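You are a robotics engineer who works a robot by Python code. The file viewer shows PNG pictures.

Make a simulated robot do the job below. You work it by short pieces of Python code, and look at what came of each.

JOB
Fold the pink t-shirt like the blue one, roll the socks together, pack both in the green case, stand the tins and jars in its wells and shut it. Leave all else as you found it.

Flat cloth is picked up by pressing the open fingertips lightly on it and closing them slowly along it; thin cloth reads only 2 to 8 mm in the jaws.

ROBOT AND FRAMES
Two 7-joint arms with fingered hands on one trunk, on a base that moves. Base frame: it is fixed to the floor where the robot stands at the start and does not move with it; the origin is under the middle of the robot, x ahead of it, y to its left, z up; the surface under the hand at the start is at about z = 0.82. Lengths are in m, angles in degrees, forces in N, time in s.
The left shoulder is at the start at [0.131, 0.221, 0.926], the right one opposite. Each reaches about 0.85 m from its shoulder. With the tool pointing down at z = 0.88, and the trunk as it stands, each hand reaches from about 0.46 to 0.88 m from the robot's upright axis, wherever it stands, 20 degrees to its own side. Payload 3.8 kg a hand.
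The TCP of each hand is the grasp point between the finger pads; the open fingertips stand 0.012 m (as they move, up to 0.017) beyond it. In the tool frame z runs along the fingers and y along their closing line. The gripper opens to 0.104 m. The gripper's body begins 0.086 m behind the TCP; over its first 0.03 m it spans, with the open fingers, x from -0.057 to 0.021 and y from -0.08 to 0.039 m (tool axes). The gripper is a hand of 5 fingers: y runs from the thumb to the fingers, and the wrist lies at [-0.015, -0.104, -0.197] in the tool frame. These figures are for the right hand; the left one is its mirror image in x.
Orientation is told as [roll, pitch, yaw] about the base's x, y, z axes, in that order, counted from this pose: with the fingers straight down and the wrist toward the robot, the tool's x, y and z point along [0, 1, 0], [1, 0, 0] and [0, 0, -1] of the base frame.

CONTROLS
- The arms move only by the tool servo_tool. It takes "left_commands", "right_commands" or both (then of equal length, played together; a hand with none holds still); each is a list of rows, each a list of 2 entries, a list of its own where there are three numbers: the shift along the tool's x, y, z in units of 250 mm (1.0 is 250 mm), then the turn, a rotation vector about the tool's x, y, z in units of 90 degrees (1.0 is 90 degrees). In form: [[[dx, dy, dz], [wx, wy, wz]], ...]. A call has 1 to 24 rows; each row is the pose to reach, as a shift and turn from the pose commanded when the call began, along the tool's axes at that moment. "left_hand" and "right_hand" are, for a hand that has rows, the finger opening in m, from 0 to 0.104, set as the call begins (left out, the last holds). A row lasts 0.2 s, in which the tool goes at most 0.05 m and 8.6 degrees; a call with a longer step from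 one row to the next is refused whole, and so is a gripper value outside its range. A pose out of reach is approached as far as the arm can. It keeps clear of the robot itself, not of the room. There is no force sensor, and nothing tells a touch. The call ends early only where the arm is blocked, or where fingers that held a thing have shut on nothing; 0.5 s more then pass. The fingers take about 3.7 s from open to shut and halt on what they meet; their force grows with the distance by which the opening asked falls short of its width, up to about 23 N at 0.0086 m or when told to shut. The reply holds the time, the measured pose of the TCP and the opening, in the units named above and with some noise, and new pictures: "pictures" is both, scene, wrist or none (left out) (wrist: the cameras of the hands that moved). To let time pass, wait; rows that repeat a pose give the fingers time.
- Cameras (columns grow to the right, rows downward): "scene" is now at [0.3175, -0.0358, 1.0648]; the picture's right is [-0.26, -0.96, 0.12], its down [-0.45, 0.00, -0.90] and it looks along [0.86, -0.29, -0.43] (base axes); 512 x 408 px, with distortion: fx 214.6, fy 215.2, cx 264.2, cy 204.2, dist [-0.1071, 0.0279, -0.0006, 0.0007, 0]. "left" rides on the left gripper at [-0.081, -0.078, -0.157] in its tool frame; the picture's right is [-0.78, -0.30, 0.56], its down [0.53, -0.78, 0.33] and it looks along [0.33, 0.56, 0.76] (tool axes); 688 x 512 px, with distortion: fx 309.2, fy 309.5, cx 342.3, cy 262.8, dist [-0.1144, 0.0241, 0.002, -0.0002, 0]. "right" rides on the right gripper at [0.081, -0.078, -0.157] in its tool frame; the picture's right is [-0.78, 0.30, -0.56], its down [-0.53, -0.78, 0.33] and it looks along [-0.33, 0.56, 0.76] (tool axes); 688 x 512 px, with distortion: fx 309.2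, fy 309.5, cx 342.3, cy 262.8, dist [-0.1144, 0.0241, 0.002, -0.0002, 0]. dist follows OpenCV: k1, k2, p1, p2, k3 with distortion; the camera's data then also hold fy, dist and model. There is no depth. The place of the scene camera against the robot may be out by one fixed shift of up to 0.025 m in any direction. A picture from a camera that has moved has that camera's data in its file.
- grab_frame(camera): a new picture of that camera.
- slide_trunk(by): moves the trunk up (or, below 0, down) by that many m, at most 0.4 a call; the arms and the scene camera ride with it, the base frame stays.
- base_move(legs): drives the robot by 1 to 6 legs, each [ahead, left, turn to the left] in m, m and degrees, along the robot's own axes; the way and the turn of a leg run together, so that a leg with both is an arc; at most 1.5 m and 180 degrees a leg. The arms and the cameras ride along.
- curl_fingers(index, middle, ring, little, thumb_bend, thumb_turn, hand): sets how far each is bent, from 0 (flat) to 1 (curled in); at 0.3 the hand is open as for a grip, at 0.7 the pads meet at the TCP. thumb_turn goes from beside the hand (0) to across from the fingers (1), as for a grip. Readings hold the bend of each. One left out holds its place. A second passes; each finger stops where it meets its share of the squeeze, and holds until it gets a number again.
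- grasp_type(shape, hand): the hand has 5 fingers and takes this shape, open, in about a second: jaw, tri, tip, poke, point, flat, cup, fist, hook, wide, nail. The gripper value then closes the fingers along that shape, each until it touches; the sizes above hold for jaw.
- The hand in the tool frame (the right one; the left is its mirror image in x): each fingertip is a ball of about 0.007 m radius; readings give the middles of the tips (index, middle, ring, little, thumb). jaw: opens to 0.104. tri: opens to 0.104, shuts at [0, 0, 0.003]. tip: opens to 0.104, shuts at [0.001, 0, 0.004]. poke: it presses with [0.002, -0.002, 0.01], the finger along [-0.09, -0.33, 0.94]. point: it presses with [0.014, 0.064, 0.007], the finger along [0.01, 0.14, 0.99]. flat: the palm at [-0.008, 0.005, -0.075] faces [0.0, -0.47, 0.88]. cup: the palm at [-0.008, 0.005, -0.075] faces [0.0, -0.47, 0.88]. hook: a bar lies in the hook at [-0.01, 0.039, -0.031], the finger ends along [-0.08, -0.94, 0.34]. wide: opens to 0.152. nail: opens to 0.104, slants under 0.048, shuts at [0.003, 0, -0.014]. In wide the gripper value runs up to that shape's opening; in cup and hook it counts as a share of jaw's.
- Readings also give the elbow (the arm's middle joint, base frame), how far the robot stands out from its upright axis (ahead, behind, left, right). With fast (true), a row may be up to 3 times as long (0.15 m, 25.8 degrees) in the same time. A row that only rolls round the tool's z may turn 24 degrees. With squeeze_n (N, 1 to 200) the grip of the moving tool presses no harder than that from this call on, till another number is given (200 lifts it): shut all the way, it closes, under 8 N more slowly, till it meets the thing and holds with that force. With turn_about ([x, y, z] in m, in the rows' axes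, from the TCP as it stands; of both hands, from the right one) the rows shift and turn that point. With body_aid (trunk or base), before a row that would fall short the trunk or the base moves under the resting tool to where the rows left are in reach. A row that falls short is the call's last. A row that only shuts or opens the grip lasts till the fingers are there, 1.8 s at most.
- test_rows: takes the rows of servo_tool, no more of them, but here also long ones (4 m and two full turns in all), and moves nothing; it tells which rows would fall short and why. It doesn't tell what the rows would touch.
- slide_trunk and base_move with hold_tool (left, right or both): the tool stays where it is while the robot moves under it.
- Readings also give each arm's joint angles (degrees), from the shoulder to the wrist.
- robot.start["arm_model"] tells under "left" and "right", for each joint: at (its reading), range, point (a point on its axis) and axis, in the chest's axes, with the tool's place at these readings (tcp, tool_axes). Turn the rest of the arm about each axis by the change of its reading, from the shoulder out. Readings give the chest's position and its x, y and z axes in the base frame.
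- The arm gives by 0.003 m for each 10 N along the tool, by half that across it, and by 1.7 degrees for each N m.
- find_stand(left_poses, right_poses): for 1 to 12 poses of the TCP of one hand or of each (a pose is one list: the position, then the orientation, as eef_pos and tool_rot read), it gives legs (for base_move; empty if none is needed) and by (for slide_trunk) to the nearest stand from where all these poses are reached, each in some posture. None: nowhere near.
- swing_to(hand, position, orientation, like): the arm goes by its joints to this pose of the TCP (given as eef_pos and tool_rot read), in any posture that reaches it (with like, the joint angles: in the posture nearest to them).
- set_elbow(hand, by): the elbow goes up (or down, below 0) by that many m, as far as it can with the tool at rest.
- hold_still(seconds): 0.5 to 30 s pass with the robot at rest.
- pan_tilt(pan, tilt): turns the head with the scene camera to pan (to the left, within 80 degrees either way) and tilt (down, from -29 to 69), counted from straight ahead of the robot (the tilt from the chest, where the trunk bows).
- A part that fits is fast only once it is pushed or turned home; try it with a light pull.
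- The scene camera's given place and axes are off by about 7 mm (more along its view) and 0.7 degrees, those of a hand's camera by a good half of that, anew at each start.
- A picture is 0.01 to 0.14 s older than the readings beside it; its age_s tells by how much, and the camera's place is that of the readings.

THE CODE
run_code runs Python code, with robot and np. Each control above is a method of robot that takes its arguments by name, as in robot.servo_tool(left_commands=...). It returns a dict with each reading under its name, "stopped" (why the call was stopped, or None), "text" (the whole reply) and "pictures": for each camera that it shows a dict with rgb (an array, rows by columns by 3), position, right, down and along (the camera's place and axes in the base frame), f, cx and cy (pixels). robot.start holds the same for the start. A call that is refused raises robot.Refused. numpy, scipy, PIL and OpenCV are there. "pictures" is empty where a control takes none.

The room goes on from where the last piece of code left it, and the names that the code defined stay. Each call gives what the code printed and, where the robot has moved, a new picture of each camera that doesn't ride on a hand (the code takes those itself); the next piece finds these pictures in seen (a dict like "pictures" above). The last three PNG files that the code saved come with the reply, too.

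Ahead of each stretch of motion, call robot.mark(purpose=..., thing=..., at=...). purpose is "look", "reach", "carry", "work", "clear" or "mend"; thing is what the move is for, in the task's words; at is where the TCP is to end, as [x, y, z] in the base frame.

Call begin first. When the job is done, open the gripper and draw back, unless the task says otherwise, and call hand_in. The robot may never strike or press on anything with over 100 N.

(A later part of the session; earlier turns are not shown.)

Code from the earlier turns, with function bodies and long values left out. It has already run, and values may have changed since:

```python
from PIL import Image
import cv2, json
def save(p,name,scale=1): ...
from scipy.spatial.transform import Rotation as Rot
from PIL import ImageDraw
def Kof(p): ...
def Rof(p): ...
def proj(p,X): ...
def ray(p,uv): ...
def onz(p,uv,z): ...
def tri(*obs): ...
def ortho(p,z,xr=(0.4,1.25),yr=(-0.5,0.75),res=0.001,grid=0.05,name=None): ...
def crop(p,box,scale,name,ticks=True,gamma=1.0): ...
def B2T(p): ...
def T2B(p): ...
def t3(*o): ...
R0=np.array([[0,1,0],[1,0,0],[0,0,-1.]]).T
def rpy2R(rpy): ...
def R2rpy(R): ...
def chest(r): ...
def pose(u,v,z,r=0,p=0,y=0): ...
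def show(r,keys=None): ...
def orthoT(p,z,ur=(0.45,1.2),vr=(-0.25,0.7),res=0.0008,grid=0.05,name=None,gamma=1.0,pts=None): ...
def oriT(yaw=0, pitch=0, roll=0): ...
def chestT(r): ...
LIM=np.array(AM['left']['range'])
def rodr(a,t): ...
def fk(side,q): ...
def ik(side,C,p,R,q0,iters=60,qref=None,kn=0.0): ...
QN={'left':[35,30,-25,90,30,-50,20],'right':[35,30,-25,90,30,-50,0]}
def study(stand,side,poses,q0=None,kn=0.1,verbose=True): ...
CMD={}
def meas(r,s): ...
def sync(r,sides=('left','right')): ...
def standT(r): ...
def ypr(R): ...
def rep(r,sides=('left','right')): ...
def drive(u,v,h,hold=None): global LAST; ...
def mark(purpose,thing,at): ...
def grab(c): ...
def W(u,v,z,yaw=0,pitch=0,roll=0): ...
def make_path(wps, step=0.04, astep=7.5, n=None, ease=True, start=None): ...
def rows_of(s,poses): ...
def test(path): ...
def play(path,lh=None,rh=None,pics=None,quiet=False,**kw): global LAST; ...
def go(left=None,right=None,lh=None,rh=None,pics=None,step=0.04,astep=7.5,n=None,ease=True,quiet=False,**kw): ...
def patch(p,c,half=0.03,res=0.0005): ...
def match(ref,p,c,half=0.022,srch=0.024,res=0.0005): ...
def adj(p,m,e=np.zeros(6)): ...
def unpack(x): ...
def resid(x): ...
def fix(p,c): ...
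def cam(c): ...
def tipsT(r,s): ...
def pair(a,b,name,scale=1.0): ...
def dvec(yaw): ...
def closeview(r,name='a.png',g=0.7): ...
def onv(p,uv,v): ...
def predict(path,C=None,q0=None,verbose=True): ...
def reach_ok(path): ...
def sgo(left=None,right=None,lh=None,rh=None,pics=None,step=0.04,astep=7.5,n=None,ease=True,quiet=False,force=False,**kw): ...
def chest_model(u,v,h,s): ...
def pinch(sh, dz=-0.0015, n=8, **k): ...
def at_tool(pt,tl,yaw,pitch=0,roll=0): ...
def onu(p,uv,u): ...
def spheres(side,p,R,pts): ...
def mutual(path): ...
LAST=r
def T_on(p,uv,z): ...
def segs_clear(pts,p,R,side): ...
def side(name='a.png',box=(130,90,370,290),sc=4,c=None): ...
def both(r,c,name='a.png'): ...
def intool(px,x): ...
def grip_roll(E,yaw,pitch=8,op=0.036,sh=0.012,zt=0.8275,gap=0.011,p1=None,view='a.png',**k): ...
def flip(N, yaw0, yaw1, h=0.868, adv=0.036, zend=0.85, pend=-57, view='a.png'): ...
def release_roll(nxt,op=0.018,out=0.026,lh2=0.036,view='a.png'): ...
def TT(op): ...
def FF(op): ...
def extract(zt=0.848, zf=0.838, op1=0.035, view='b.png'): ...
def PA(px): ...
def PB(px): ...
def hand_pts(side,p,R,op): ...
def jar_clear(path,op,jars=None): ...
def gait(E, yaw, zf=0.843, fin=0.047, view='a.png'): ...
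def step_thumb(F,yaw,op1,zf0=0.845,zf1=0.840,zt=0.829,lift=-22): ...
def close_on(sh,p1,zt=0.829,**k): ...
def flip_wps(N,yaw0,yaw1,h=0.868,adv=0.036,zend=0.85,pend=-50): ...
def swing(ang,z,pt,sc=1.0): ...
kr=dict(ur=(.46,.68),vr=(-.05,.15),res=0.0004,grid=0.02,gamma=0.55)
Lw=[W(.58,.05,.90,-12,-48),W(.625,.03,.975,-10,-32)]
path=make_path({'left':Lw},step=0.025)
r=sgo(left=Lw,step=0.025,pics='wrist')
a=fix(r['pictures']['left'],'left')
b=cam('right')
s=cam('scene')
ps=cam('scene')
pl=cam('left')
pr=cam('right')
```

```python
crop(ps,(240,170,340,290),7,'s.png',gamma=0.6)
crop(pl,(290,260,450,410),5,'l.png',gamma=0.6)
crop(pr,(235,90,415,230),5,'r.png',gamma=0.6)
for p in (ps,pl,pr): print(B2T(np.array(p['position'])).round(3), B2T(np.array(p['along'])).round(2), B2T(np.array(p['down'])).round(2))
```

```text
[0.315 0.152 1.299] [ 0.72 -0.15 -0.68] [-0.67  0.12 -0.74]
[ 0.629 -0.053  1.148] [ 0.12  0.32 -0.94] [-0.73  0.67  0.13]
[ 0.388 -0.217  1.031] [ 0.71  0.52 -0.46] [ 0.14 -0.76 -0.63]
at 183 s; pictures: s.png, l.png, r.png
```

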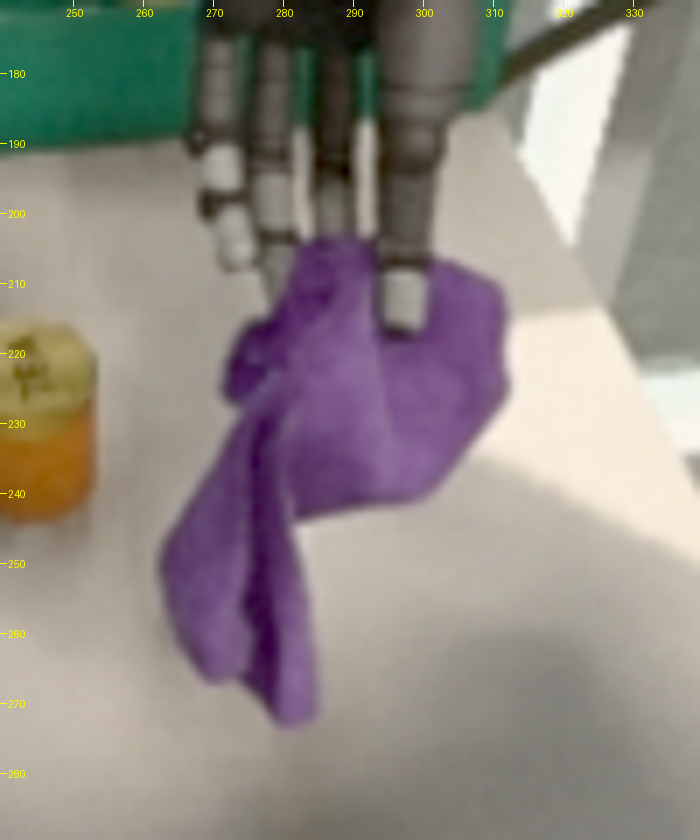

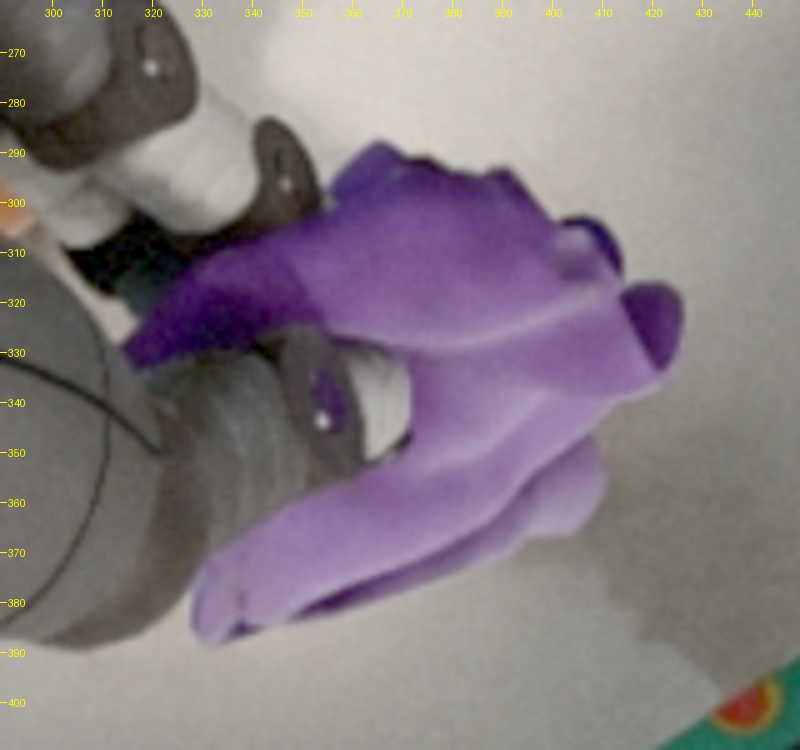

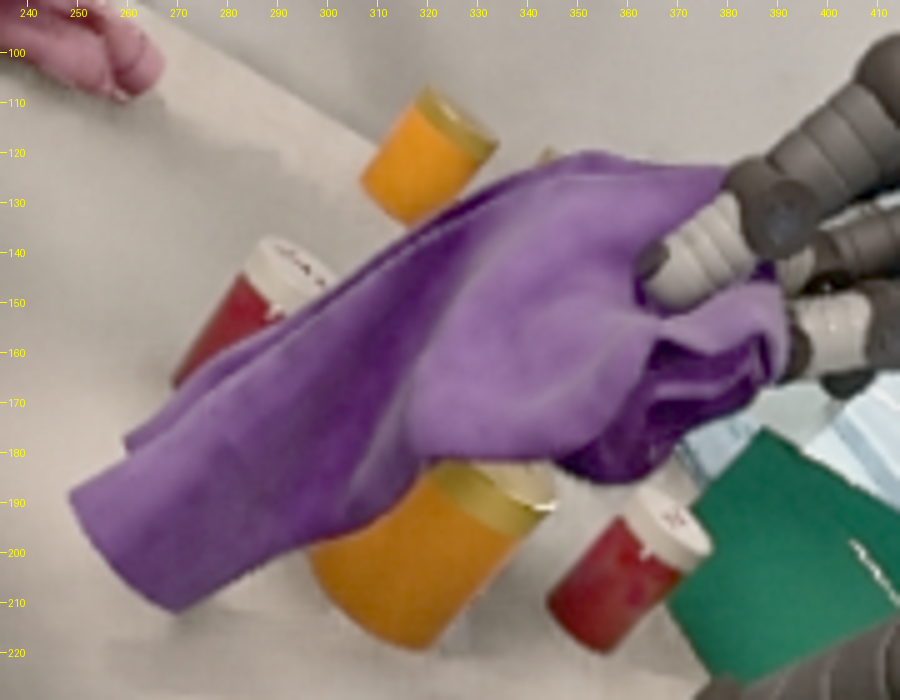

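```python
ims=[]
for nm in ['S','S1','R1f','R2f','Sw1','Rw1']:
    p_=globals()[nm]
    try:
        im=orthoT(p_,0.824,ur=(0.47,0.93),vr=(-0.15,0.15),res=0.0011,gamma=0.7)
        cv2.putText(im,nm,(100,40),0,0.7,(0,255,255),2); ims.append(im)
    except Exception as e: print(nm,e)
Image.fromarray(np.vstack([np.hstack(ims[:3]),np.hstack(ims[3:])])).save('a.png')
```

```text
at 183 s; pictures: a.png
```

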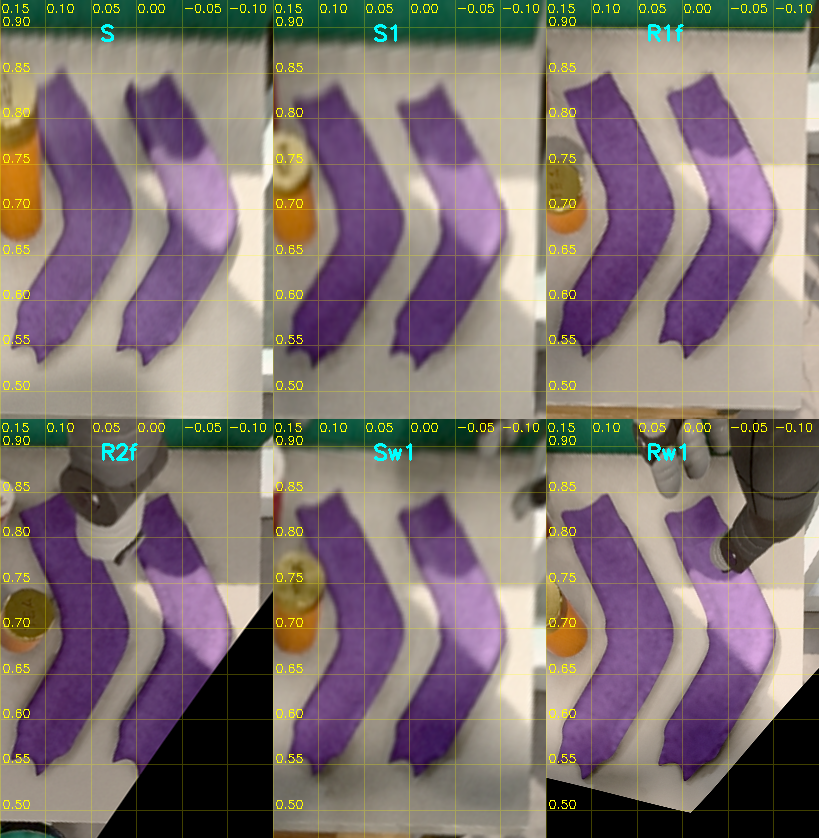

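```python
def flatpose(P,psi,pitch=22,roll=0):  # P: underside of the flat fingertips
    return at_tool(P,(-0.018,0.100,-0.014),psi,pitch,roll)
for psi in (20,30):
    d=dvec(psi); P0=np.array([0.535,-0.065,0.0])
    print('psi',psi)
    Lw=[W(*(P0+0.09*d)[:2],0.965,psi-12,-32,-30),W(*(P0+0.05*d)[:2],0.92,psi,-40,-42),W(*P0[:2],0.868,psi,-55,-42),W(*(P0+0.01*d)[:2],0.856,psi,-58,-42)]
    path=make_path({'left':Lw},0.025); predict(path); print(reach_ok(path), jar_clear(path,0.0), mutual(path).min())
    Rw=[flatpose(P0-0.06*d+[0,0,0.89],psi+10),flatpose(P0-0.02*d+[0,0,0.845],psi),flatpose(P0+0.24*d+[0,0,0.84],psi)]
    path=make_path({'right':Rw},0.03); predict(path); print(reach_ok(path))
    q=np.array(LAST['right_joint angles']); C=chestT(LAST)
    for p_,R_ in path['right'][::2]:
        q,e,pts=ik('right',C,p_,R_,q); print(p_.round(2),q.round(0),pts[3].round(2),pts[5].round(2))
```

```text
psi 20
left 14 rows; err 0.000 mg 19 min clr wall,counter,table [0.18 0.11 0.03] end q [ 67.  11. -87.  86.  70. -52. 127.] elb [0.46 0.41 1.06]
True {'lTEA1': 0.089, 'lJAM1': 0.146, 'lJAM2': 0.186} 0.05
right 18 rows; err 0.004 mg 0 min clr wall,counter,table [0.58 0.11 0.  ] end q [  91.   48. -133.  105.  157.   35.  -58.] elb [ 0.38 -0.26  1.16]
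right hand would fall short: row 7, 8, 9, 10, 11, 12, 13, 14, 15, 16, 17, 18 (row 7: joint 3 at its end (1 is at the shoulder); short by 0.005 m and 1.0 degrees; another posture of the arm reaches the last pose; with body_aid the robot looks for a place from which the rows are in reach)
right fingertips at the last pose, as now bent (base frame): [[0.651, -0.236, 0.794], [0.651, -0.253, 0.794], [0.649, -0.27, 0.798], [0.647, -0.285, 0.81], [0.605, -0.241, 0.777]]
False
[ 0.51 -0.14  0.92] [  58.  101.  -83.  116.  164.  -37. -102.] [ 0.15 -0.34  1.22] [ 0.43 -0.3   1.05]
[ 0.46 -0.14  0.9 ] [  71.  113. -102.  127.  163.  -29. -106.] [ 0.09 -0.32  1.23] [ 0.36 -0.28  1.04]
[ 0.41 -0.13  0.87] [  78.  122. -120.  136.  164.  -19. -115.] [ 0.03 -0.3   1.22] [ 0.28 -0.25  1.01]
[ 0.4  -0.11  0.82] [  96.  128. -147.  138.  164.   -3. -124.] [ 0.   -0.28  1.17] [ 0.25 -0.2   0.97]
[ 0.44 -0.08  0.79] [  86.   96. -147.  134.  117.   33.  -60.] [ 0.15 -0.34  1.17] [ 0.28 -0.15  0.94]
[ 0.49 -0.05  0.79] [  89.   80. -145.  131.  132.   40.  -63.] [ 0.23 -0.33  1.17] [ 0.34 -0.12  0.94]
[ 0.55 -0.03  0.79] [  91.   68. -141.  125.  142.   42.  -62.] [ 0.29 -0.32  1.16] [ 0.39 -0.1   0.93]
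[ 0.6  -0.01  0.79] [  92.   59. -137.  117.  150.   40.  -60.] [ 0.34 -0.29  1.16] [ 0.45 -0.08  0.93]
[0.66 0.   0.79] [  92.   50. -134.  107.  156.   36.  -59.] [ 0.37 -0.27  1.16] [ 0.5  -0.07  0.93]
psi 30
left 15 rows; err 0.000 mg 19 min clr wall,counter,table [0.17 0.12 0.03] end q [ 66.  12. -89.  91.  59. -51. 146.] elb [0.46 0.41 1.06]
True {'lTEA1': 0.095, 'lJAM1': 0.151, 'lJAM2': 0.185} 0.05
right 18 rows; err 0.016 mg 0 min clr wall,counter,table [0.59 0.11 0.  ] end q [  93.   48. -135.  104.  146.   28.  -53.] elb [ 0.38 -0.26  1.17]
right hand would fall short: row 8, 9, 10, 11, 12, 13, 14, 15, 16, 17, 18 (row 8: joint 3, 5 at its end (1 is at the shoulder); short by 0.02 m and 3.0 degrees; another posture of the arm reaches the last pose; with body_aid the robot looks for a place from which the rows are in reach)
right fingertips at the last pose, as now bent (base frame): [[0.645, -0.206, 0.794], [0.648, -0.223, 0.794], [0.649, -0.24, 0.798], [0.649, -0.255, 0.81], [0.601, -0.219, 0.777]]
False
[ 0.51 -0.14  0.92] [  57.  101.  -82.  115.  164.  -37. -102.] [ 0.15 -0.34  1.22] [ 0.43 -0.3   1.05]
[ 0.46 -0.14  0.9 ] [  69.  110. -100.  124.  163.  -33. -107.] [ 0.1  -0.33  1.22] [ 0.37 -0.29  1.04]
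[ 0.41 -0.14  0.87] [  76.  118. -116.  130.  164.  -26. -115.] [ 0.06 -0.31  1.22] [ 0.31 -0.27  1.01]
[ 0.41 -0.13  0.81] [  96.  120. -143.  130.  164.  -13. -121.] [ 0.04 -0.3   1.17] [ 0.28 -0.23  0.96]
[ 0.45 -0.09  0.79] [  93.  100. -147.  129.   95.   16.  -43.] [ 0.13 -0.34  1.17] [ 0.31 -0.19  0.94]
[ 0.49 -0.06  0.79] [  94.   84. -147.  127.  119.   25.  -56.] [ 0.21 -0.34  1.17] [ 0.35 -0.15  0.94]
[ 0.54 -0.03  0.79] [  95.   70. -144.  122.  131.   30.  -57.] [ 0.28 -0.32  1.17] [ 0.4  -0.12  0.93]
[ 0.59 -0.    0.79] [  94.   59. -140.  116.  139.   31.  -55.] [ 0.34 -0.29  1.17] [ 0.45 -0.1   0.93]
[0.65 0.02 0.79] [  94.   49. -136.  107.  145.   29.  -53.] [ 0.38 -0.27  1.17] [ 0.51 -0.08  0.93]
at 183 s; pictures: scene
```

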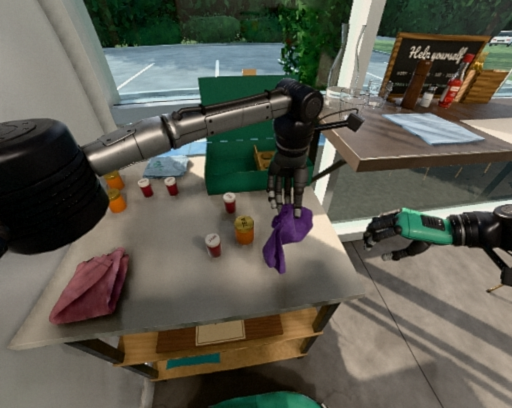

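```python
C=chestT(LAST)
for psi in (20,30):
    d=dvec(psi); P0=np.array([0.55,-0.06,0.0])
    poses=[(tuple(flatpose(P0+s*d+[0,0,0.845],psi)[0].round(3)),(psi,22,0)) for s in (-0.06,-0.02,0.06,0.14,0.24)]
    for q0 in ([-10,20,-25,100,60,-20,0],[0,30,-25,100,90,0,-20]):
        study(C,'right',poses,q0=q0); print()
```

```text
r (np.float64(0.405), np.float64(-0.094), np.float64(0.795)) (20, 22, 0) err 0.001 mg 0 lat 0.40 clr [0.64 0.26 0.09] [-66.  37.  18. 135.  68.  -9. -39.] elb [-0.03 -0.22  1.1 ]
r (np.float64(0.443), np.float64(-0.08), np.float64(0.795)) (20, 22, 0) err 0.000 mg 9 lat 0.41 clr [0.64 0.23 0.06] [-55.  38.  12. 134.  44. -15. -16.] elb [-0.01 -0.22  1.06]
r (np.float64(0.518), np.float64(-0.052), np.float64(0.795)) (20, 22, 0) err 0.000 mg 15 lat 0.39 clr [0.64 0.18 0.01] [-33.  35.   1. 128.  32. -27.  -5.] elb [ 0.05 -0.21  0.99]
r (np.float64(0.593), np.float64(-0.025), np.float64(0.795)) (20, 22, 0) err 0.000 mg 25 lat 0.38 clr [0.61 0.14 0.01] [-12.  34. -11. 119.  26. -33.   3.] elb [ 0.13 -0.2   0.95]
r (np.float64(0.687), np.float64(0.009), np.float64(0.795)) (20, 22, 0) err 0.000 mg 41 lat 0.35 clr [0.58 0.11 0.01] [ 10.  28. -22. 102.  24. -36.   5.] elb [ 0.22 -0.18  0.94]

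r (np.float64(0.405), np.float64(-0.094), np.float64(0.795)) (20, 22, 0) err 0.001 mg 0 lat 0.40 clr [0.64 0.26 0.09] [-66.  37.  18. 135.  68.  -9. -39.] elb [-0.03 -0.22  1.1 ]
r (np.float64(0.443), np.float64(-0.08), np.float64(0.795)) (20, 22, 0) err 0.000 mg 9 lat 0.41 clr [0.64 0.23 0.06] [-55.  38.  12. 134.  44. -15. -16.] elb [-0.01 -0.22  1.06]
r (np.float64(0.518), np.float64(-0.052), np.float64(0.795)) (20, 22, 0) err 0.000 mg 15 lat 0.39 clr [0.64 0.18 0.01] [-33.  35.   1. 128.  32. -27.  -5.] elb [ 0.05 -0.21  0.99]
r (np.float64(0.593), np.float64(-0.025), np.float64(0.795)) (20, 22, 0) err 0.000 mg 25 lat 0.38 clr [0.61 0.14 0.01] [-12.  34. -11. 119.  26. -33.   3.] elb [ 0.13 -0.2   0.95]
r (np.float64(0.687), np.float64(0.009), np.float64(0.795)) (20, 22, 0) err 0.000 mg 41 lat 0.35 clr [0.58 0.11 0.01] [ 10.  28. -22. 102.  24. -36.   5.] elb [ 0.22 -0.18  0.94]

r (np.float64(0.413), np.float64(-0.118), np.float64(0.795)) (30, 22, 0) err 0.001 mg 0 lat 0.44 clr [0.64 0.24 0.08] [-66.  45.  24. 129. -65.  17.  99.] elb [-0.01 -0.25  1.11]
r (np.float64(0.448), np.float64(-0.098), np.float64(0.795)) (30, 22, 0) err 0.000 mg 0 lat 0.49 clr [0.64 0.22 0.05] [-66.  64.  19. 129.  33.   1.  11.] elb [ 0.07 -0.31  1.13]
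r (np.float64(0.517), np.float64(-0.058), np.float64(0.795)) (30, 22, 0) err 0.000 mg 19 lat 0.47 clr [0.64 0.17 0.01] [-32.  59.  -4. 125.  42. -14.   1.] elb [ 0.1  -0.29  1.06]
r (np.float64(0.586), np.float64(-0.018), np.float64(0.795)) (30, 22, 0) err 0.000 mg 27 lat 0.44 clr [0.63 0.14 0.01] [ -7.  50. -20. 117.  39. -24.   1.] elb [ 0.16 -0.26  1.  ]
r (np.float64(0.673), np.float64(0.032), np.float64(0.795)) (30, 22, 0) err 0.000 mg 41 lat 0.38 clr [0.58 0.12 0.01] [ 14.  36. -30. 102.  38. -32.  -3.] elb [ 0.24 -0.21  0.96]

r (np.float64(0.413), np.float64(-0.118), np.float64(0.795)) (30, 22, 0) err 0.001 mg 0 lat 0.44 clr [0.64 0.24 0.08] [-66.  45.  24. 129. -65.  17.  99.] elb [-0.01 -0.25  1.11]
r (np.float64(0.448), np.float64(-0.098), np.float64(0.795)) (30, 22, 0) err 0.000 mg 0 lat 0.49 clr [0.64 0.22 0.05] [-66.  64.  19. 129.  33.   1.  11.] elb [ 0.07 -0.31  1.13]
r (np.float64(0.517), np.float64(-0.058), np.float64(0.795)) (30, 22, 0) err 0.000 mg 19 lat 0.47 clr [0.64 0.17 0.01] [-32.  59.  -4. 125.  42. -14.   1.] elb [ 0.1  -0.29  1.06]
r (np.float64(0.586), np.float64(-0.018), np.float64(0.795)) (30, 22, 0) err 0.000 mg 27 lat 0.44 clr [0.63 0.14 0.01] [ -7.  50. -20. 117.  39. -24.   1.] elb [ 0.16 -0.26  1.  ]
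r (np.float64(0.673), np.float64(0.032), np.float64(0.795)) (30, 22, 0) err 0.000 mg 41 lat 0.38 clr [0.58 0.12 0.01] [ 14.  36. -30. 102.  38. -32.  -3.] elb [ 0.24 -0.21  0.96]

at 183 s; pictures: none, as the robot has not moved
```

```python
mark('reach','socks',(0.47,-0.11,0.87))
r=robot.set_elbow(hand='right',by=-0.2); LAST=r; sync(r,['right']); rep(r,['right'])
r=robot.grasp_type(shape='flat',hand='right'); LAST=r; print(r['right_fingertips'], r['right_finger_gap']); print(tipsT(r,'right').round(3))
```

```text
t 186.0 stopped None stand [ 0.155  0.174 -2.7  ] trunk [-0.272, 0.184]
  right p [ 0.5302 -0.1387  0.9196] ypr [57.9 25.2  0.3] dev [0. 0. 0.] gap 0.0359 q [134.1, 106.3, -146.5, 112.6, 136.8, -46.6, -81.1] elb [ 0.13 -0.33  1.14]
[[0.0108, 0.0919, -0.0196], [-0.0115, 0.1038, -0.0159], [-0.0323, 0.0911, -0.0166], [-0.0537, 0.0714, -0.0322], [0.0466, 0.0532, -0.0462]] 0.0958
[[ 0.561 -0.07   0.977]
 [ 0.586 -0.071  0.978]
 [ 0.598 -0.092  0.973]
 [ 0.603 -0.124  0.979]
 [ 0.506 -0.09   0.984]]
at 187 s; pictures: scene
```

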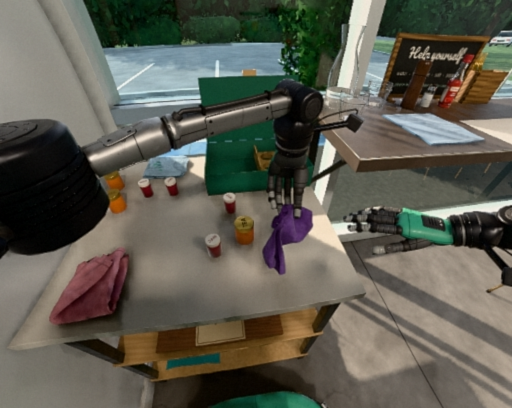

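```python
C=chestT(LAST); q0=np.array(LAST['right_joint angles'])
def joint_path(side,qa,qb,n=10,C=None):
    C=C or chestT(LAST); out=[]
    for t in np.linspace(0,1,n+1):
        q=qa+(qb-qa)*t; P_,R_,pts,ax=fk(side,q); p=C[0]+C[1]@P_; R=C[1]@R_; pts=pts@C[1].T+C[0]; out.append((q,p,R,pts))
    return out
FT=np.array([-0.0115,0.1038,-0.0159])
for tgt,psi in [((0.53,-0.20,0.93),35),((0.55,-0.12,0.90),25)]:
    g=at_tool(tgt,FT,psi,20)
    q1,e,pts=ik('right',C,g[0],g[1],[-25,45,-5,125,32,-27,-3],qref=QN['right'],kn=0.1,iters=40)
    print('target',tgt,q1.round(0),e)
    for q,p,R,pts in joint_path('right',q0,q1):
        print(q.round(0),'tcp',p.round(2),'tip',(p+R@FT).round(2),'elb',pts[3].round(2),np.round(segs_clear(pts,p,R,'right'),2),np.round(ypr(R)))
```

```text
target (0.53, -0.2, 0.93) [-18.  16.  51. 117.  83. -88. -64.] 0.00012211936232866722
[ 134.  106. -146.  113.  137.  -47.  -81.] tcp [ 0.53 -0.14  0.92] tip [ 0.59 -0.07  0.98] elb [ 0.13 -0.33  1.14] [0.64 0.09 0.14] [58. 25.  0.]
[ 119.   97. -127.  113.  132.  -51.  -79.] tcp [ 0.54 -0.15  0.94] tip [ 0.58 -0.06  0.99] elb [ 0.16 -0.34  1.18] [0.64 0.08 0.17] [70. 15. -7.]
[ 104.   88. -107.  114.  126.  -55.  -78.] tcp [ 0.56 -0.12  0.96] tip [ 0.58 -0.02  0.99] elb [ 0.21 -0.34  1.19] [0.64 0.08 0.19] [ 82.   7. -11.]
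[ 88.  79. -87. 114. 121. -59. -76.] tcp [ 0.57 -0.06  0.98] tip [0.57 0.04 1.  ] elb [ 0.25 -0.33  1.19] [0.64 0.09 0.21] [ 94.   3. -14.]
[ 73.  70. -67. 114. 116. -63. -74.] tcp [ 0.58 -0.01  1.  ] tip [0.56 0.1  1.02] elb [ 0.29 -0.32  1.16] [0.59 0.11 0.22] [103.   4. -17.]
[ 58.  61. -48. 115. 110. -67. -72.] tcp [0.58 0.04 1.02] tip [0.55 0.14 1.05] elb [ 0.31 -0.3   1.11] [0.55 0.13 0.24] [107.   8. -22.]
[ 43.  52. -28. 115. 105. -72. -71.] tcp [0.59 0.05 1.04] tip [0.56 0.15 1.08] elb [ 0.31 -0.27  1.06] [0.54 0.14 0.26] [106.  14. -26.]
[ 27.  43.  -8. 116.  99. -76. -69.] tcp [0.6  0.03 1.04] tip [0.59 0.11 1.1 ] elb [ 0.28 -0.25  1.01] [0.58 0.11 0.24] [ 99.  22. -27.]
[ 12.  34.  12. 116.  94. -80. -67.] tcp [ 0.6  -0.04  1.02] tip [0.61 0.04 1.08] elb [ 0.23 -0.22  0.96] [0.64 0.08 0.22] [ 83.  29. -22.]
[ -3.  25.  32. 117.  89. -84. -66.] tcp [ 0.55 -0.14  0.95] tip [ 0.6  -0.07  1.02] elb [ 0.16 -0.18  0.94] [0.64 0.08 0.17] [ 60.  29. -11.]
[-18.  16.  51. 117.  83. -88. -64.] tcp [ 0.45 -0.24  0.88] tip [ 0.53 -0.2   0.93] elb [ 0.08 -0.14  0.94] [0.64 0.18 0.17] [35. 20.  0.]
target (0.55, -0.12, 0.9) [-36.  13.  34. 133.  72. -59. -51.] 0.00015430720510956828
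[ 134.  106. -146.  113.  137.  -47.  -81.] tcp [ 0.53 -0.14  0.92] tip [ 0.59 -0.07  0.98] elb [ 0.13 -0.33  1.14] [0.64 0.09 0.14] [58. 25.  0.]
[ 117.   97. -128.  115.  130.  -48.  -78.] tcp [ 0.53 -0.14  0.92] tip [ 0.57 -0.05  0.97] elb [ 0.16 -0.34  1.18] [0.64 0.09 0.15] [69. 14. -5.]
[ 100.   88. -110.  117.  124.  -49.  -75.] tcp [ 0.54 -0.1   0.92] tip [0.56 0.   0.95] elb [ 0.21 -0.34  1.19] [0.64 0.1  0.15] [80.  7. -7.]
[ 83.  78. -92. 119. 118. -50. -72.] tcp [ 0.54 -0.03  0.92] tip [0.54 0.07 0.95] elb [ 0.25 -0.33  1.18] [0.62 0.11 0.15] [92.  5. -9.]
[ 66.  69. -74. 121. 111. -51. -69.] tcp [0.53 0.05 0.93] tip [0.52 0.15 0.96] elb [ 0.29 -0.31  1.14] [0.54 0.12 0.15] [100.   9. -12.]
[ 49.  59. -56. 123. 105. -53. -66.] tcp [0.52 0.11 0.94] tip [0.5  0.2  0.99] elb [ 0.3  -0.29  1.09] [0.49 0.14 0.16] [104.  16. -16.]
[ 32.  50. -38. 125.  98. -54. -63.] tcp [0.52 0.14 0.97] tip [0.51 0.23 1.03] elb [ 0.28 -0.26  1.03] [0.46 0.16 0.18] [102.  25. -19.]
[ 15.  41. -20. 127.  92. -55. -60.] tcp [0.54 0.13 0.99] tip [0.54 0.21 1.06] elb [ 0.24 -0.23  0.98] [0.48 0.16 0.19] [ 92.  33. -19.]
[ -2.  31.  -2. 129.  85. -56. -57.] tcp [0.56 0.08 0.97] tip [0.58 0.14 1.05] elb [ 0.17 -0.2   0.95] [0.54 0.16 0.17] [ 72.  38. -13.]
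[-19.  22.  16. 131.  79. -58. -54.] tcp [ 0.54 -0.02  0.92] tip [0.6  0.02 0.99] elb [ 0.09 -0.16  0.94] [0.64 0.13 0.12] [47. 34. -4.]
[-36.  13.  34. 133.  72. -59. -51.] tcp [ 0.46 -0.15  0.85] tip [ 0.55 -0.12  0.9 ] elb [ 0.01 -0.12  0.97] [0.64 0.18 0.09] [25. 20.  0.]
at 187 s; pictures: none, as the robot has not moved
```

```python
psi=15; d=dvec(psi); P0=np.array([0.615,-0.055,0.0])
gw=at_tool(P0-0.055*d+[0,-0.01,0.885],FT,psi+5,20)
q2,e,pts=ik('right',C,gw[0],gw[1],[-25,45,-5,125,32,-27,-3]); print(q2.round(0),e,pts[3].round(2))
best=[]
for tgt,ps_ in [((0.53,-0.18,0.95),40),((0.55,-0.16,0.95),40),((0.52,-0.2,0.95),30),((0.56,-0.2,0.95),35)]:
  for gq in ([40,80,-60,120,110,-30,-60],[20,75,-40,120,90,-30,-40],[60,85,-80,120,120,-30,-70]):
    g=at_tool(tgt,FT,ps_,15)
    q1,e,pts=ik('right',C,g[0],g[1],gq)
    J=joint_path('right',q0,q1)+joint_path('right',q1,q2)
    tips=np.array([p+R@FT for q,p,R,pts in J]); cl=np.array([segs_clear(pts,p,R,'right') for q,p,R,pts in J]).min(0)
    print(tgt,q1.round(0),'e %.3f'%e,'tip max u,v',tips.max(0).round(2),'min z',tips[:,2].min().round(2),cl.round(2))
```

```text
[-56.  48.  20. 137.  40. -20.   2.] 6.360658860957276e-05 [ 0.02 -0.26  1.08]
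(0.53, -0.18, 0.95) [  57.  119.  -89.  121.  164.  -32. -100.] e 0.000 tip max u,v [0.59 0.09 0.98] min z 0.86 [0.59 0.09 0.05]
(0.53, -0.18, 0.95) [  58.  119.  -89.  121.  164.  -32. -100.] e 0.000 tip max u,v [0.59 0.09 0.98] min z 0.86 [0.59 0.09 0.05]
(0.53, -0.18, 0.95) [ 63. 119. -93. 121. 158. -32. -95.] e 0.000 tip max u,v [0.59 0.09 0.98] min z 0.86 [0.59 0.09 0.05]
(0.55, -0.16, 0.95) [ 53. 116. -83. 122. 164. -27. -97.] e 0.000 tip max u,v [0.59 0.1  0.98] min z 0.88 [0.58 0.09 0.06]
(0.55, -0.16, 0.95) [ 53. 116. -83. 122. 164. -27. -97.] e 0.000 tip max u,v [0.59 0.1  0.98] min z 0.88 [0.58 0.09 0.06]
(0.55, -0.16, 0.95) [ 62. 115. -90. 122. 155. -28. -90.] e 0.000 tip max u,v [0.59 0.1  0.98] min z 0.88 [0.58 0.09 0.06]
(0.52, -0.2, 0.95) [ 62. 125. -96. 127. 164. -24. -97.] e 0.000 tip max u,v [0.59 0.11 0.98] min z 0.87 [0.58 0.09 0.06]
(0.52, -0.2, 0.95) [ 67. 125. -98. 127. 157. -25. -92.] e 0.000 tip max u,v [0.59 0.1  0.98] min z 0.87 [0.58 0.09 0.06]
(0.52, -0.2, 0.95) [ 67. 125. -98. 127. 158. -25. -92.] e 0.000 tip max u,v [0.59 0.1  0.98] min z 0.87 [0.58 0.09 0.06]
(0.56, -0.2, 0.95) [ 56. 116. -86. 118. 164. -27. -95.] e 0.000 tip max u,v [0.59 0.09 0.98] min z 0.87 [0.59 0.09 0.05]
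(0.56, -0.2, 0.95) [ 56. 116. -86. 118. 164. -27. -95.] e 0.000 tip max u,v [0.59 0.09 0.98] min z 0.87 [0.59 0.09 0.05]
(0.56, -0.2, 0.95) [ 63. 116. -91. 118. 157. -28. -90.] e 0.000 tip max u,v [0.59 0.09 0.98] min z 0.87 [0.59 0.09 0.05]
at 187 s; pictures: none, as the robot has not moved
```

```python
from scipy.optimize import minimize
P0=np.array([0.625,-0.05,0.0])
gw=at_tool(P0-0.05*d+[0,-0.015,0.885],FT,psi+5,20)
q2,e,pts=ik('right',C,gw[0],gw[1],[-25,45,-5,125,32,-27,-3],qref=[-30,45,0,125,40,-25,-5],kn=0.3); print(q2.round(0),e,pts[3].round(2))
def cost(qm,show=False):
    J=joint_path('right',q0,qm,5,C)+joint_path('right',qm,q2,5,C)[1:]
    tips=np.array([p+R@FT for q,p,R,pts in J]); tcp=np.array([p for q,p,R,pts in J]); wr=np.array([pts[5] for q,p,R,pts in J])
    c=np.linalg.norm(np.diff(tips,axis=0),axis=1).sum()+np.linalg.norm(np.diff(wr,axis=0),axis=1).sum()+0.001*(np.linalg.norm(qm-q0)+np.linalg.norm(qm-q2))
    c+=10*np.maximum(0,tips[:,1]+0.06).sum()+10*np.maximum(0,0.885-tips[:,2]).sum()+0.01*np.maximum(0,np.abs(qm-LIM.mean(1))-(LIM[:,1]-LIM[:,0])/2+8).sum()
    if show:
        for q,p,R,pts in J: print(q.round(0),'tcp',p.round(2),'tip',(p+R@FT).round(2),'elb',pts[3].round(2),np.round(segs_clear(pts,p,R,'right'),2),np.round(ypr(R)))
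    return c
res=minimize(cost,(q0+q2)/2+np.array([0,20,0,0,0,20,0]),method='Powell',options=dict(maxfev=2500,xtol=0.3,ftol=1e-4)); qm=res.x; print(cost(qm,True))
```

```text
[-48.  43.  18. 136.  45. -25.  -6.] 0.00012951521704030128 [ 0.02 -0.25  1.05]
[ 134.  106. -146.  113.  137.  -47.  -81.] tcp [ 0.53 -0.14  0.92] tip [ 0.59 -0.07  0.98] elb [ 0.13 -0.33  1.14] [0.64 0.09 0.14] [58. 25.  0.]
[ 112.   99. -118.  114.  125.  -57.  -66.] tcp [ 0.51 -0.16  0.94] tip [ 0.57 -0.07  0.97] elb [ 0.15 -0.34  1.18] [0.64 0.1  0.17] [64.  8.  2.]
[ 90.  91. -89. 116. 112. -68. -50.] tcp [ 0.51 -0.16  0.96] tip [ 0.56 -0.07  0.96] elb [ 0.19 -0.34  1.19] [0.64 0.1  0.19] [68. -7.  3.]
[ 68.  83. -60. 118. 100. -78. -34.] tcp [ 0.52 -0.15  0.98] tip [ 0.58 -0.06  0.96] elb [ 0.23 -0.34  1.18] [0.64 0.09 0.21] [ 65. -18.   1.]
[ 45.  76. -32. 120.  88. -89. -19.] tcp [ 0.53 -0.15  1.  ] tip [ 0.6  -0.07  0.98] elb [ 0.24 -0.33  1.15] [0.64 0.08 0.22] [ 53. -22.  -3.]
[ 23.  68.  -3. 122.  75. -99.  -3.] tcp [ 0.53 -0.18  1.01] tip [ 0.62 -0.14  0.99] elb [ 0.23 -0.32  1.1 ] [0.64 0.07 0.24] [ 30. -22.  -5.]
[  9.  63.   1. 124.  69. -84.  -4.] tcp [ 0.54 -0.14  0.95] tip [ 0.64 -0.1   0.94] elb [ 0.21 -0.31  1.07] [0.64 0.06 0.18] [ 31. -12.  -2.]
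[ -5.  58.   5. 127.  63. -70.  -4.] tcp [ 0.54 -0.12  0.9 ] tip [ 0.64 -0.07  0.91] elb [ 0.17 -0.3   1.04] [0.64 0.07 0.13] [31. -3. -0.]
[-20.  53.   9. 130.  57. -55.  -5.] tcp [ 0.53 -0.1   0.87] tip [ 0.63 -0.06  0.89] elb [ 0.12 -0.28  1.03] [0.64 0.1  0.09] [28.  6.  1.]
[-34.  48.  14. 133.  51. -40.  -6.] tcp [ 0.51 -0.09  0.84] tip [ 0.61 -0.06  0.88] elb [ 0.07 -0.26  1.03] [0.64 0.13 0.06] [24. 13.  1.]
[-48.  43.  18. 136.  45. -25.  -6.] tcp [ 0.49 -0.1   0.83] tip [ 0.58 -0.08  0.88] elb [ 0.02 -0.25  1.05] [0.64 0.16 0.06] [20. 20. -0.]
1.2639522078052097
at 187 s; pictures: none, as the robot has not moved
```

```python
pA=P0+0.125*d; 
Lw=[W(0.67,0.012,1.005,0,-27,-20),W(pA[0],pA[1],1.012,psi,-20,-44)]
path=make_path({'left':Lw},0.035); print(mutual(path).min(), jar_clear(path,0))
mark('work','socks',(pA[0],pA[1],1.012))
r=sgo(left=Lw,step=0.035,pics='wrist')
ps=cam('scene'); pl=cam('left'); pr=cam('right')
def around(p,c,half,scale,g=0.6):
    uv=proj(p,T2B(np.array(c,float))); H,Wd=p['rgb'].shape[:2]
    x0=int(np.clip(uv[0]-half,0,Wd-2*half)); y0=int(np.clip(uv[1]-half,0,H-2*half))
    im=Image.fromarray((255*(p['rgb'][y0:y0+2*half,x0:x0+2*half]/255.)**g).astype(np.uint8)).resize((scale,scale),Image.BICUBIC)
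    dr=ImageDraw.Draw(im); k=scale/(2*half); st=10 if k>=5 else 20
    for u in range((x0//st+1)*st,x0+2*half,st): dr.line([((u-x0+.5)*k,0),((u-x0+.5)*k,5)],fill=(255,255,0)); dr.text(((u-x0+.5)*k-8,6),str(u),fill=(255,255,0))
    for v in range((y0//st+1)*st,y0+2*half,st): dr.line([(0,(v-y0+.5)*k),(5,(v-y0+.5)*k)],fill=(255,255,0)); dr.text((7,(v-y0+.5)*k-5),str(v),fill=(255,255,0))
    return np.array(im)
def three(c,hs=(55,110,90),name='a.png',sz=520):
    global ps,pl,pr
    ps=cam('scene'); pl=cam('left'); pr=cam('right')
    Image.fromarray(np.hstack([around(p,c,h,sz) for p,h in zip((ps,pl,pr),hs)])).save(name)
three((pA[0],pA[1],0.95))
```

```text
0.13 {'lTEA1': 0.097, 'lJAM1': 0.161, 'lJAM2': 0.157}
left 10 rows; err 0.000 mg 20 min clr wall,counter,table [0.19 0.11 0.2 ] end q [ 87.   9. -83.  72.  61. -55. 108.] elb [0.49 0.4  1.16]
t 189.4 stopped None stand [ 0.155  0.174 -2.7  ] trunk [-0.272, 0.184]
  left p [ 0.7456 -0.0172  1.0117] ypr [ 14.8 -20.1 -44.3] dev [-0.1  0.4 -0.3] gap 0.0 q [86.0, 9.0, -81.8, 72.4, 60.6, -55.5, 107.5] elb [0.49 0.4  1.16]
at 190 s; pictures: scene, a.png
```

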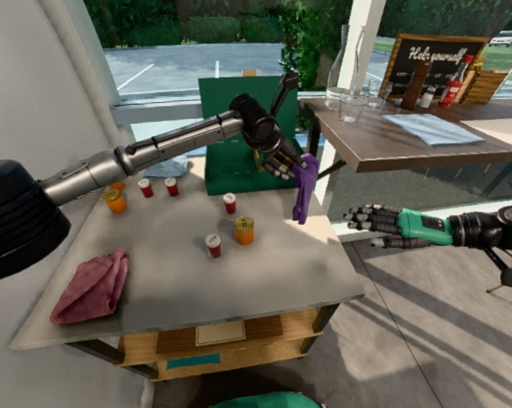

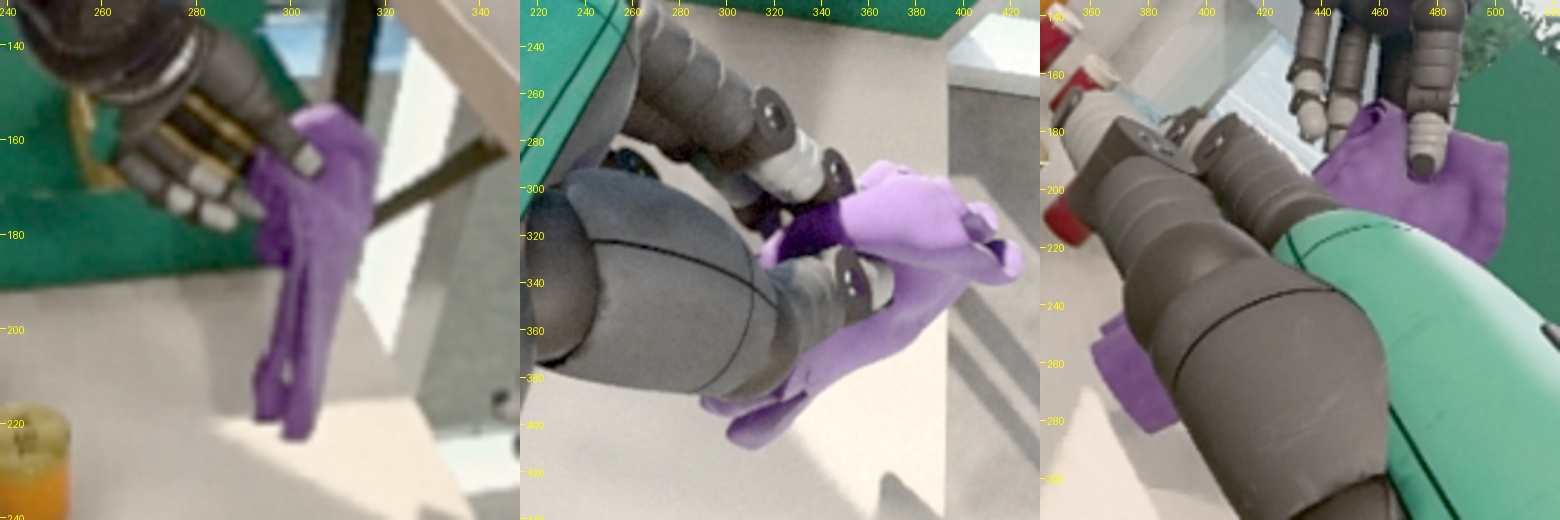

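```python
gw=at_tool([0.565,-0.115,0.895],FT,psi+8,20)
q2,e,pts=ik('right',C,gw[0],gw[1],[-25,45,-5,125,32,-27,-3],qref=[-30,45,0,125,40,-25,-5],kn=0.3); print(q2.round(0),e,pts[3].round(2))
def cost(qm,show=False):
    J=joint_path('right',q0,qm,5,C)+joint_path('right',qm,q2,5,C)[1:]
    tips=np.array([p+R@FT for q,p,R,pts in J]); wr=np.array([pts[5] for q,p,R,pts in J])
    c=np.linalg.norm(np.diff(tips,axis=0),axis=1).sum()+np.linalg.norm(np.diff(wr,axis=0),axis=1).sum()+0.001*(np.linalg.norm(qm-q0)+np.linalg.norm(qm-q2))
    c+=10*np.maximum(0,tips[:,1]+0.07).sum()+10*np.maximum(0,0.895-tips[:,2]).sum()+10*np.maximum(0,tips[:,0]-0.59).sum()+0.01*np.maximum(0,np.abs(qm-LIM.mean(1))-(LIM[:,1]-LIM[:,0])/2+8).sum()
    if show:
        for q,p,R,pts in J: print(q.round(0),'tcp',p.round(2),'tip',(p+R@FT).round(2),'elb',pts[3].round(2),np.round(segs_clear(pts,p,R,'right'),2),np.round(ypr(R)))
    return c
res=minimize(cost,qm,method='Powell',options=dict(maxfev=2500,xtol=0.3,ftol=1e-4)); qm=res.x; print(cost(qm,True))
def base_pose(p,R):
    Rb=np.array([T2B(R[:,i]) for i in range(3)]).T
    e=Rot.from_matrix(Rb@R0.T).as_euler('xyz',degrees=True)
    return [float(x) for x in T2B(np.array(p))],[float(x) for x in e]
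print(base_pose(*meas(LAST,'right')), LAST['right_eef_pos'], LAST['right_tool_rot'])
```

```text
[-53.  42.  29. 133.  73. -27. -32.] 0.000490984615258538 [ 0.01 -0.25  1.07]
[ 134.  106. -146.  113.  137.  -47.  -81.] tcp [ 0.53 -0.14  0.92] tip [ 0.59 -0.07  0.98] elb [ 0.13 -0.33  1.14] [0.64 0.09 0.14] [58. 25.  0.]
[ 108.  100. -115.  112.  131.  -56.  -72.] tcp [ 0.52 -0.17  0.95] tip [ 0.57 -0.09  0.98] elb [ 0.14 -0.34  1.18] [0.64 0.1  0.18] [62. 13.  2.]
[ 82.  95. -84. 111. 126. -65. -62.] tcp [ 0.51 -0.17  0.97] tip [ 0.57 -0.09  0.99] elb [ 0.17 -0.34  1.2 ] [0.64 0.1  0.2 ] [66.  3.  5.]
[ 56.  89. -52. 110. 120. -74. -53.] tcp [ 0.51 -0.16  0.99] tip [ 0.56 -0.07  0.99] elb [ 0.2  -0.34  1.19] [0.64 0.09 0.21] [69. -3.  8.]
[ 30.  83. -21. 109. 115. -83. -43.] tcp [ 0.51 -0.16  1.  ] tip [ 0.56 -0.07  1.  ] elb [ 0.21 -0.34  1.17] [0.64 0.1  0.22] [67. -7. 13.]
[  4.  78.  11. 109. 110. -92. -34.] tcp [ 0.49 -0.19  1.  ] tip [ 0.56 -0.11  1.  ] elb [ 0.19 -0.33  1.14] [0.64 0.11 0.23] [ 58. -11.  17.]
[ -8.  71.  14. 113. 102. -79. -33.] tcp [ 0.5  -0.16  0.94] tip [ 0.58 -0.09  0.95] elb [ 0.18 -0.32  1.1 ] [0.64 0.1  0.17] [52. -5. 14.]
[-19.  64.  18. 118.  95. -66. -33.] tcp [ 0.51 -0.13  0.9 ] tip [ 0.59 -0.07  0.91] elb [ 0.14 -0.31  1.07] [0.64 0.1  0.12] [46.  2. 11.]
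[-30.  57.  21. 123.  88. -53. -32.] tcp [ 0.5  -0.12  0.87] tip [ 0.59 -0.07  0.9 ] elb [ 0.1  -0.29  1.06] [0.64 0.12 0.09] [38.  9.  9.]
[-42.  50.  25. 128.  81. -40. -32.] tcp [ 0.49 -0.12  0.85] tip [ 0.58 -0.09  0.89] elb [ 0.06 -0.27  1.05] [0.64 0.14 0.07] [30. 15.  5.]
[-53.  42.  29. 133.  73. -27. -32.] tcp [ 0.48 -0.14  0.84] tip [ 0.57 -0.11  0.89] elb [ 0.01 -0.25  1.07] [0.64 0.17 0.07] [23. 20. -0.]
1.1852654004867544
([0.4425, -0.3234, 0.9197], [0.30000000000000043, -25.199999999999996, 36.50000000000001]) [0.4425, -0.3234, 0.9197] [0.3, -25.2, 36.5]
at 190 s; pictures: none, as the robot has not moved
```

```python
mark('reach','socks',gw[0])
qa,pm,Rm,_=joint_path('right',q0,qm,1)[-1]
pos,ori=base_pose(pm,Rm)
r=robot.swing_to(hand='right',position=pos,orientation=ori,like=[float(x) for x in qm]); LAST=r; sync(r,['right']); rep(r,['right'])
if np.abs(np.array(r['right_joint angles'])-qm).max()<30:
    pos,ori=base_pose(*gw)
    r=robot.swing_to(hand='right',position=pos,orientation=ori,like=[float(x) for x in q2]); LAST=r; sync(r,['right']); rep(r,['right'])
three((pA[0],pA[1],0.93),hs=(55,110,80))
```

```text
t 194.6 stopped None stand [ 0.155  0.174 -2.7  ] trunk [-0.272, 0.184]
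  right p [ 0.489  -0.1918  1.0046] ypr [ 58.1 -10.7  17.1] dev [0. 0. 0.] gap 0.0958 q [5.1, 76.5, 10.1, 108.4, 108.9, -93.0, -33.4] elb [ 0.2  -0.33  1.13]
t 197.2 stopped None stand [ 0.155  0.174 -2.7  ] trunk [-0.272, 0.184]
  right p [ 0.4758 -0.14    0.8451] ypr [23.1 20.   0.3] dev [0. 0. 0.] gap 0.0958 q [-53.0, 42.2, 29.0, 132.7, 74.7, -27.7, -32.9] elb [ 0.01 -0.25  1.07]
at 198 s; pictures: scene, a.png
```

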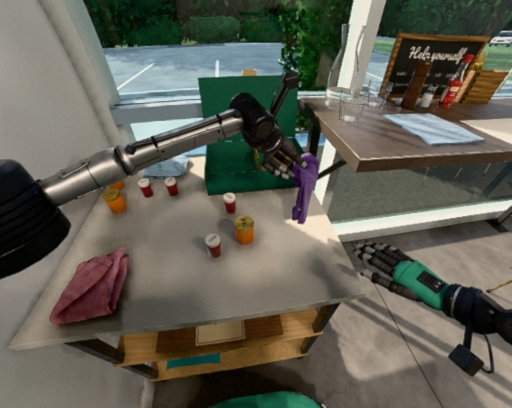

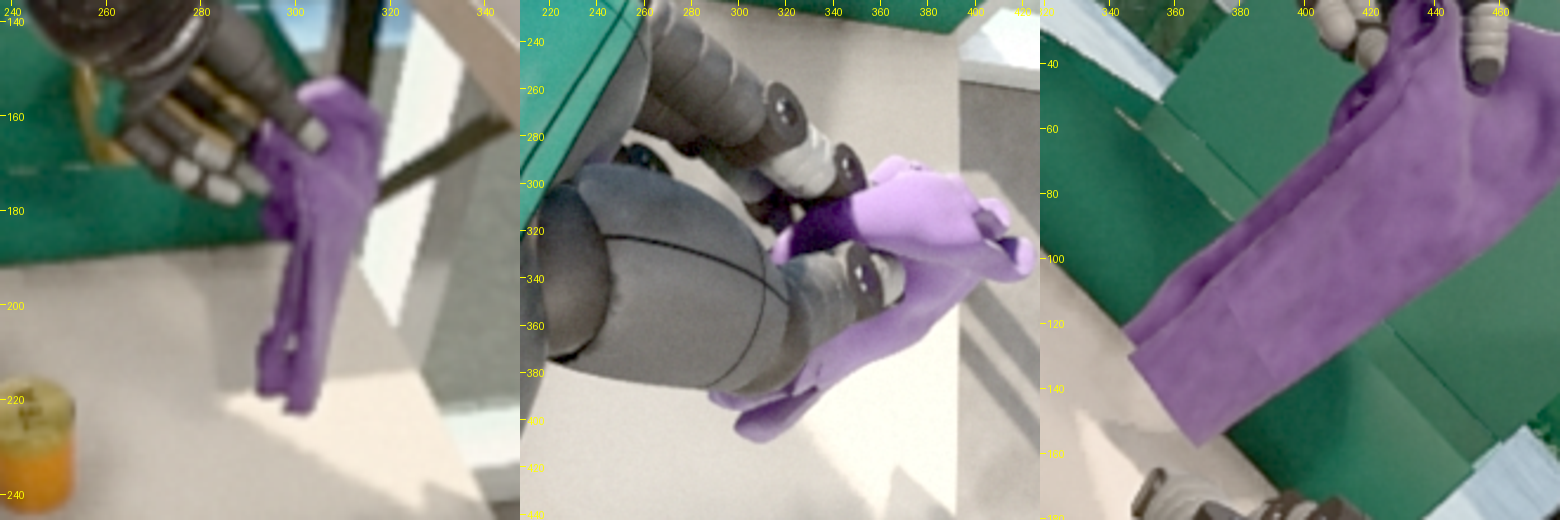

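```python
print(t3((pr,(346,130)),(ps,(297.5,222.5))))
print(t3((pr,(367,157)),(ps,(304,222))))
print(t3((pr,(346,130)),(pl,(301,404))))
print(t3((pr,(367,157)),(pl,(328,393))))
print(t3((pr,(380,92)),(ps,(300,205))), t3((pr,(415,124)),(ps,(307,205))))
print(t3((pr,(412,58)),(ps,(295,182))))
save(pr,'r.png')
```

```text
(array([ 0.6759, -0.0118,  0.8765]), [0.0043, 0.0043])
(array([ 0.6925, -0.0424,  0.8624]), [0.0024, 0.0024])
(array([ 0.6803, -0.0098,  0.8727]), [0.0028, 0.0028])
(array([ 0.6913, -0.0429,  0.8639]), [0.0017, 0.0017])
(array([ 0.6841, -0.0132,  0.9316]), [0.0051, 0.0051]) (array([ 0.7024, -0.0512,  0.9225]), [0.0095, 0.0095])
(array([ 0.7203, -0.0056,  0.9784]), [0.0046, 0.0046])
at 198 s; pictures: r.png
```

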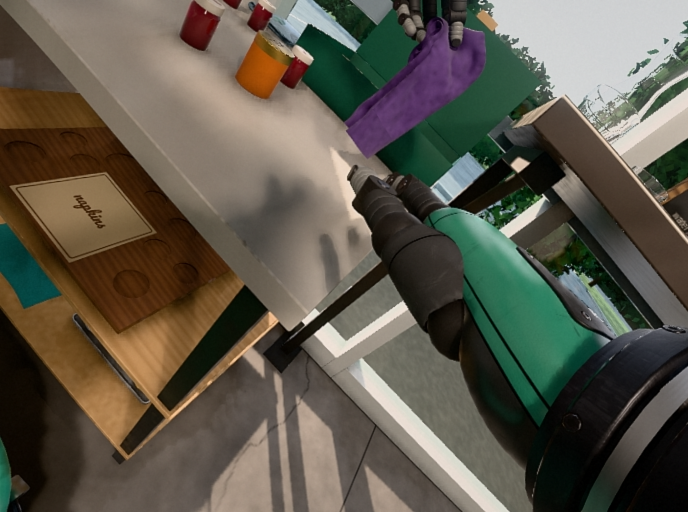

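```python
nL=np.array([-d[1],d[0],0.])
Ra=Rot.from_euler('z',-20,degrees=True).as_matrix()@oriT(psi,-20,-44)
def tipR(th): return Rot.from_rotvec(np.radians(th)*nL).as_matrix()@Ra   # th>0: leans forward
def onl(s,z,l=0): return P0+s*d+l*nL+[0,0,z]
Lw=[(onl(0.14,1.0),tipR(-22)),(onl(0.105,0.955),tipR(-16)),(onl(0.05,0.908),tipR(2)),(onl(0.0,0.876),tipR(22)),(onl(0.005,0.864),tipR(33))]
path=make_path({'left':Lw},0.022); predict(path); print(reach_ok(path), jar_clear(path,0.0), mutual(path))
for p_,R_ in Lw:
    c,rr=hand_pts('left',p_,R_,0.0); i=np.argmin(c[:,2]-rr); print(np.round(ypr(R_)),'z',R_[:,2].round(2),'y',R_[:,1].round(2),'low',i,c[i].round(3),(c[i,2]-rr[i]).round(3))
print([ (Lw[-1][0]+Lw[-1][1]@np.array(t)).round(3) for t in LAST['left_fingertips']])
```

```text
left 16 rows; err 0.000 mg 25 min clr wall,counter,table [0.18 0.11 0.03] end q [ 66.   3. -77.  55.  98. -53.  67.] elb [0.46 0.37 1.06]
True {'lTEA1': 0.023, 'lJAM1': 0.094, 'lJAM2': 0.119} [0.26 0.26 0.27 0.27 0.26 0.24 0.22 0.21 0.19 0.17 0.16 0.14 0.12 0.11 0.12 0.12]
[ -4.   1. -37.] z [-0.03 -0.6  -0.8 ] y [ 1.   -0.07  0.01] low 24 [0.769 0.007 0.984] 0.976
[ -4.  -5. -39.] z [-0.11 -0.62 -0.78] y [ 0.99 -0.07 -0.09] low 36 [0.735 0.018 0.937] 0.929
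[ -5. -22. -45.] z [-0.33 -0.68 -0.66] y [ 0.92 -0.09 -0.37] low 36 [0.676 0.002 0.885] 0.878
[-10. -40. -54.] z [-0.52 -0.73 -0.45] y [ 0.75 -0.13 -0.65] low 36 [ 0.619 -0.013  0.85 ] 0.843
[-15. -50. -61.] z [-0.59 -0.75 -0.31] y [ 0.62 -0.17 -0.77] low 39 [0.642 0.006 0.838] 0.829
[array([ 0.634, -0.059,  0.862]), array([ 0.624, -0.045,  0.854]), array([ 0.614, -0.03 ,  0.849]), array([ 0.617, -0.013,  0.842]), array([ 0.622, -0.053,  0.875])]
at 198 s; pictures: scene
```

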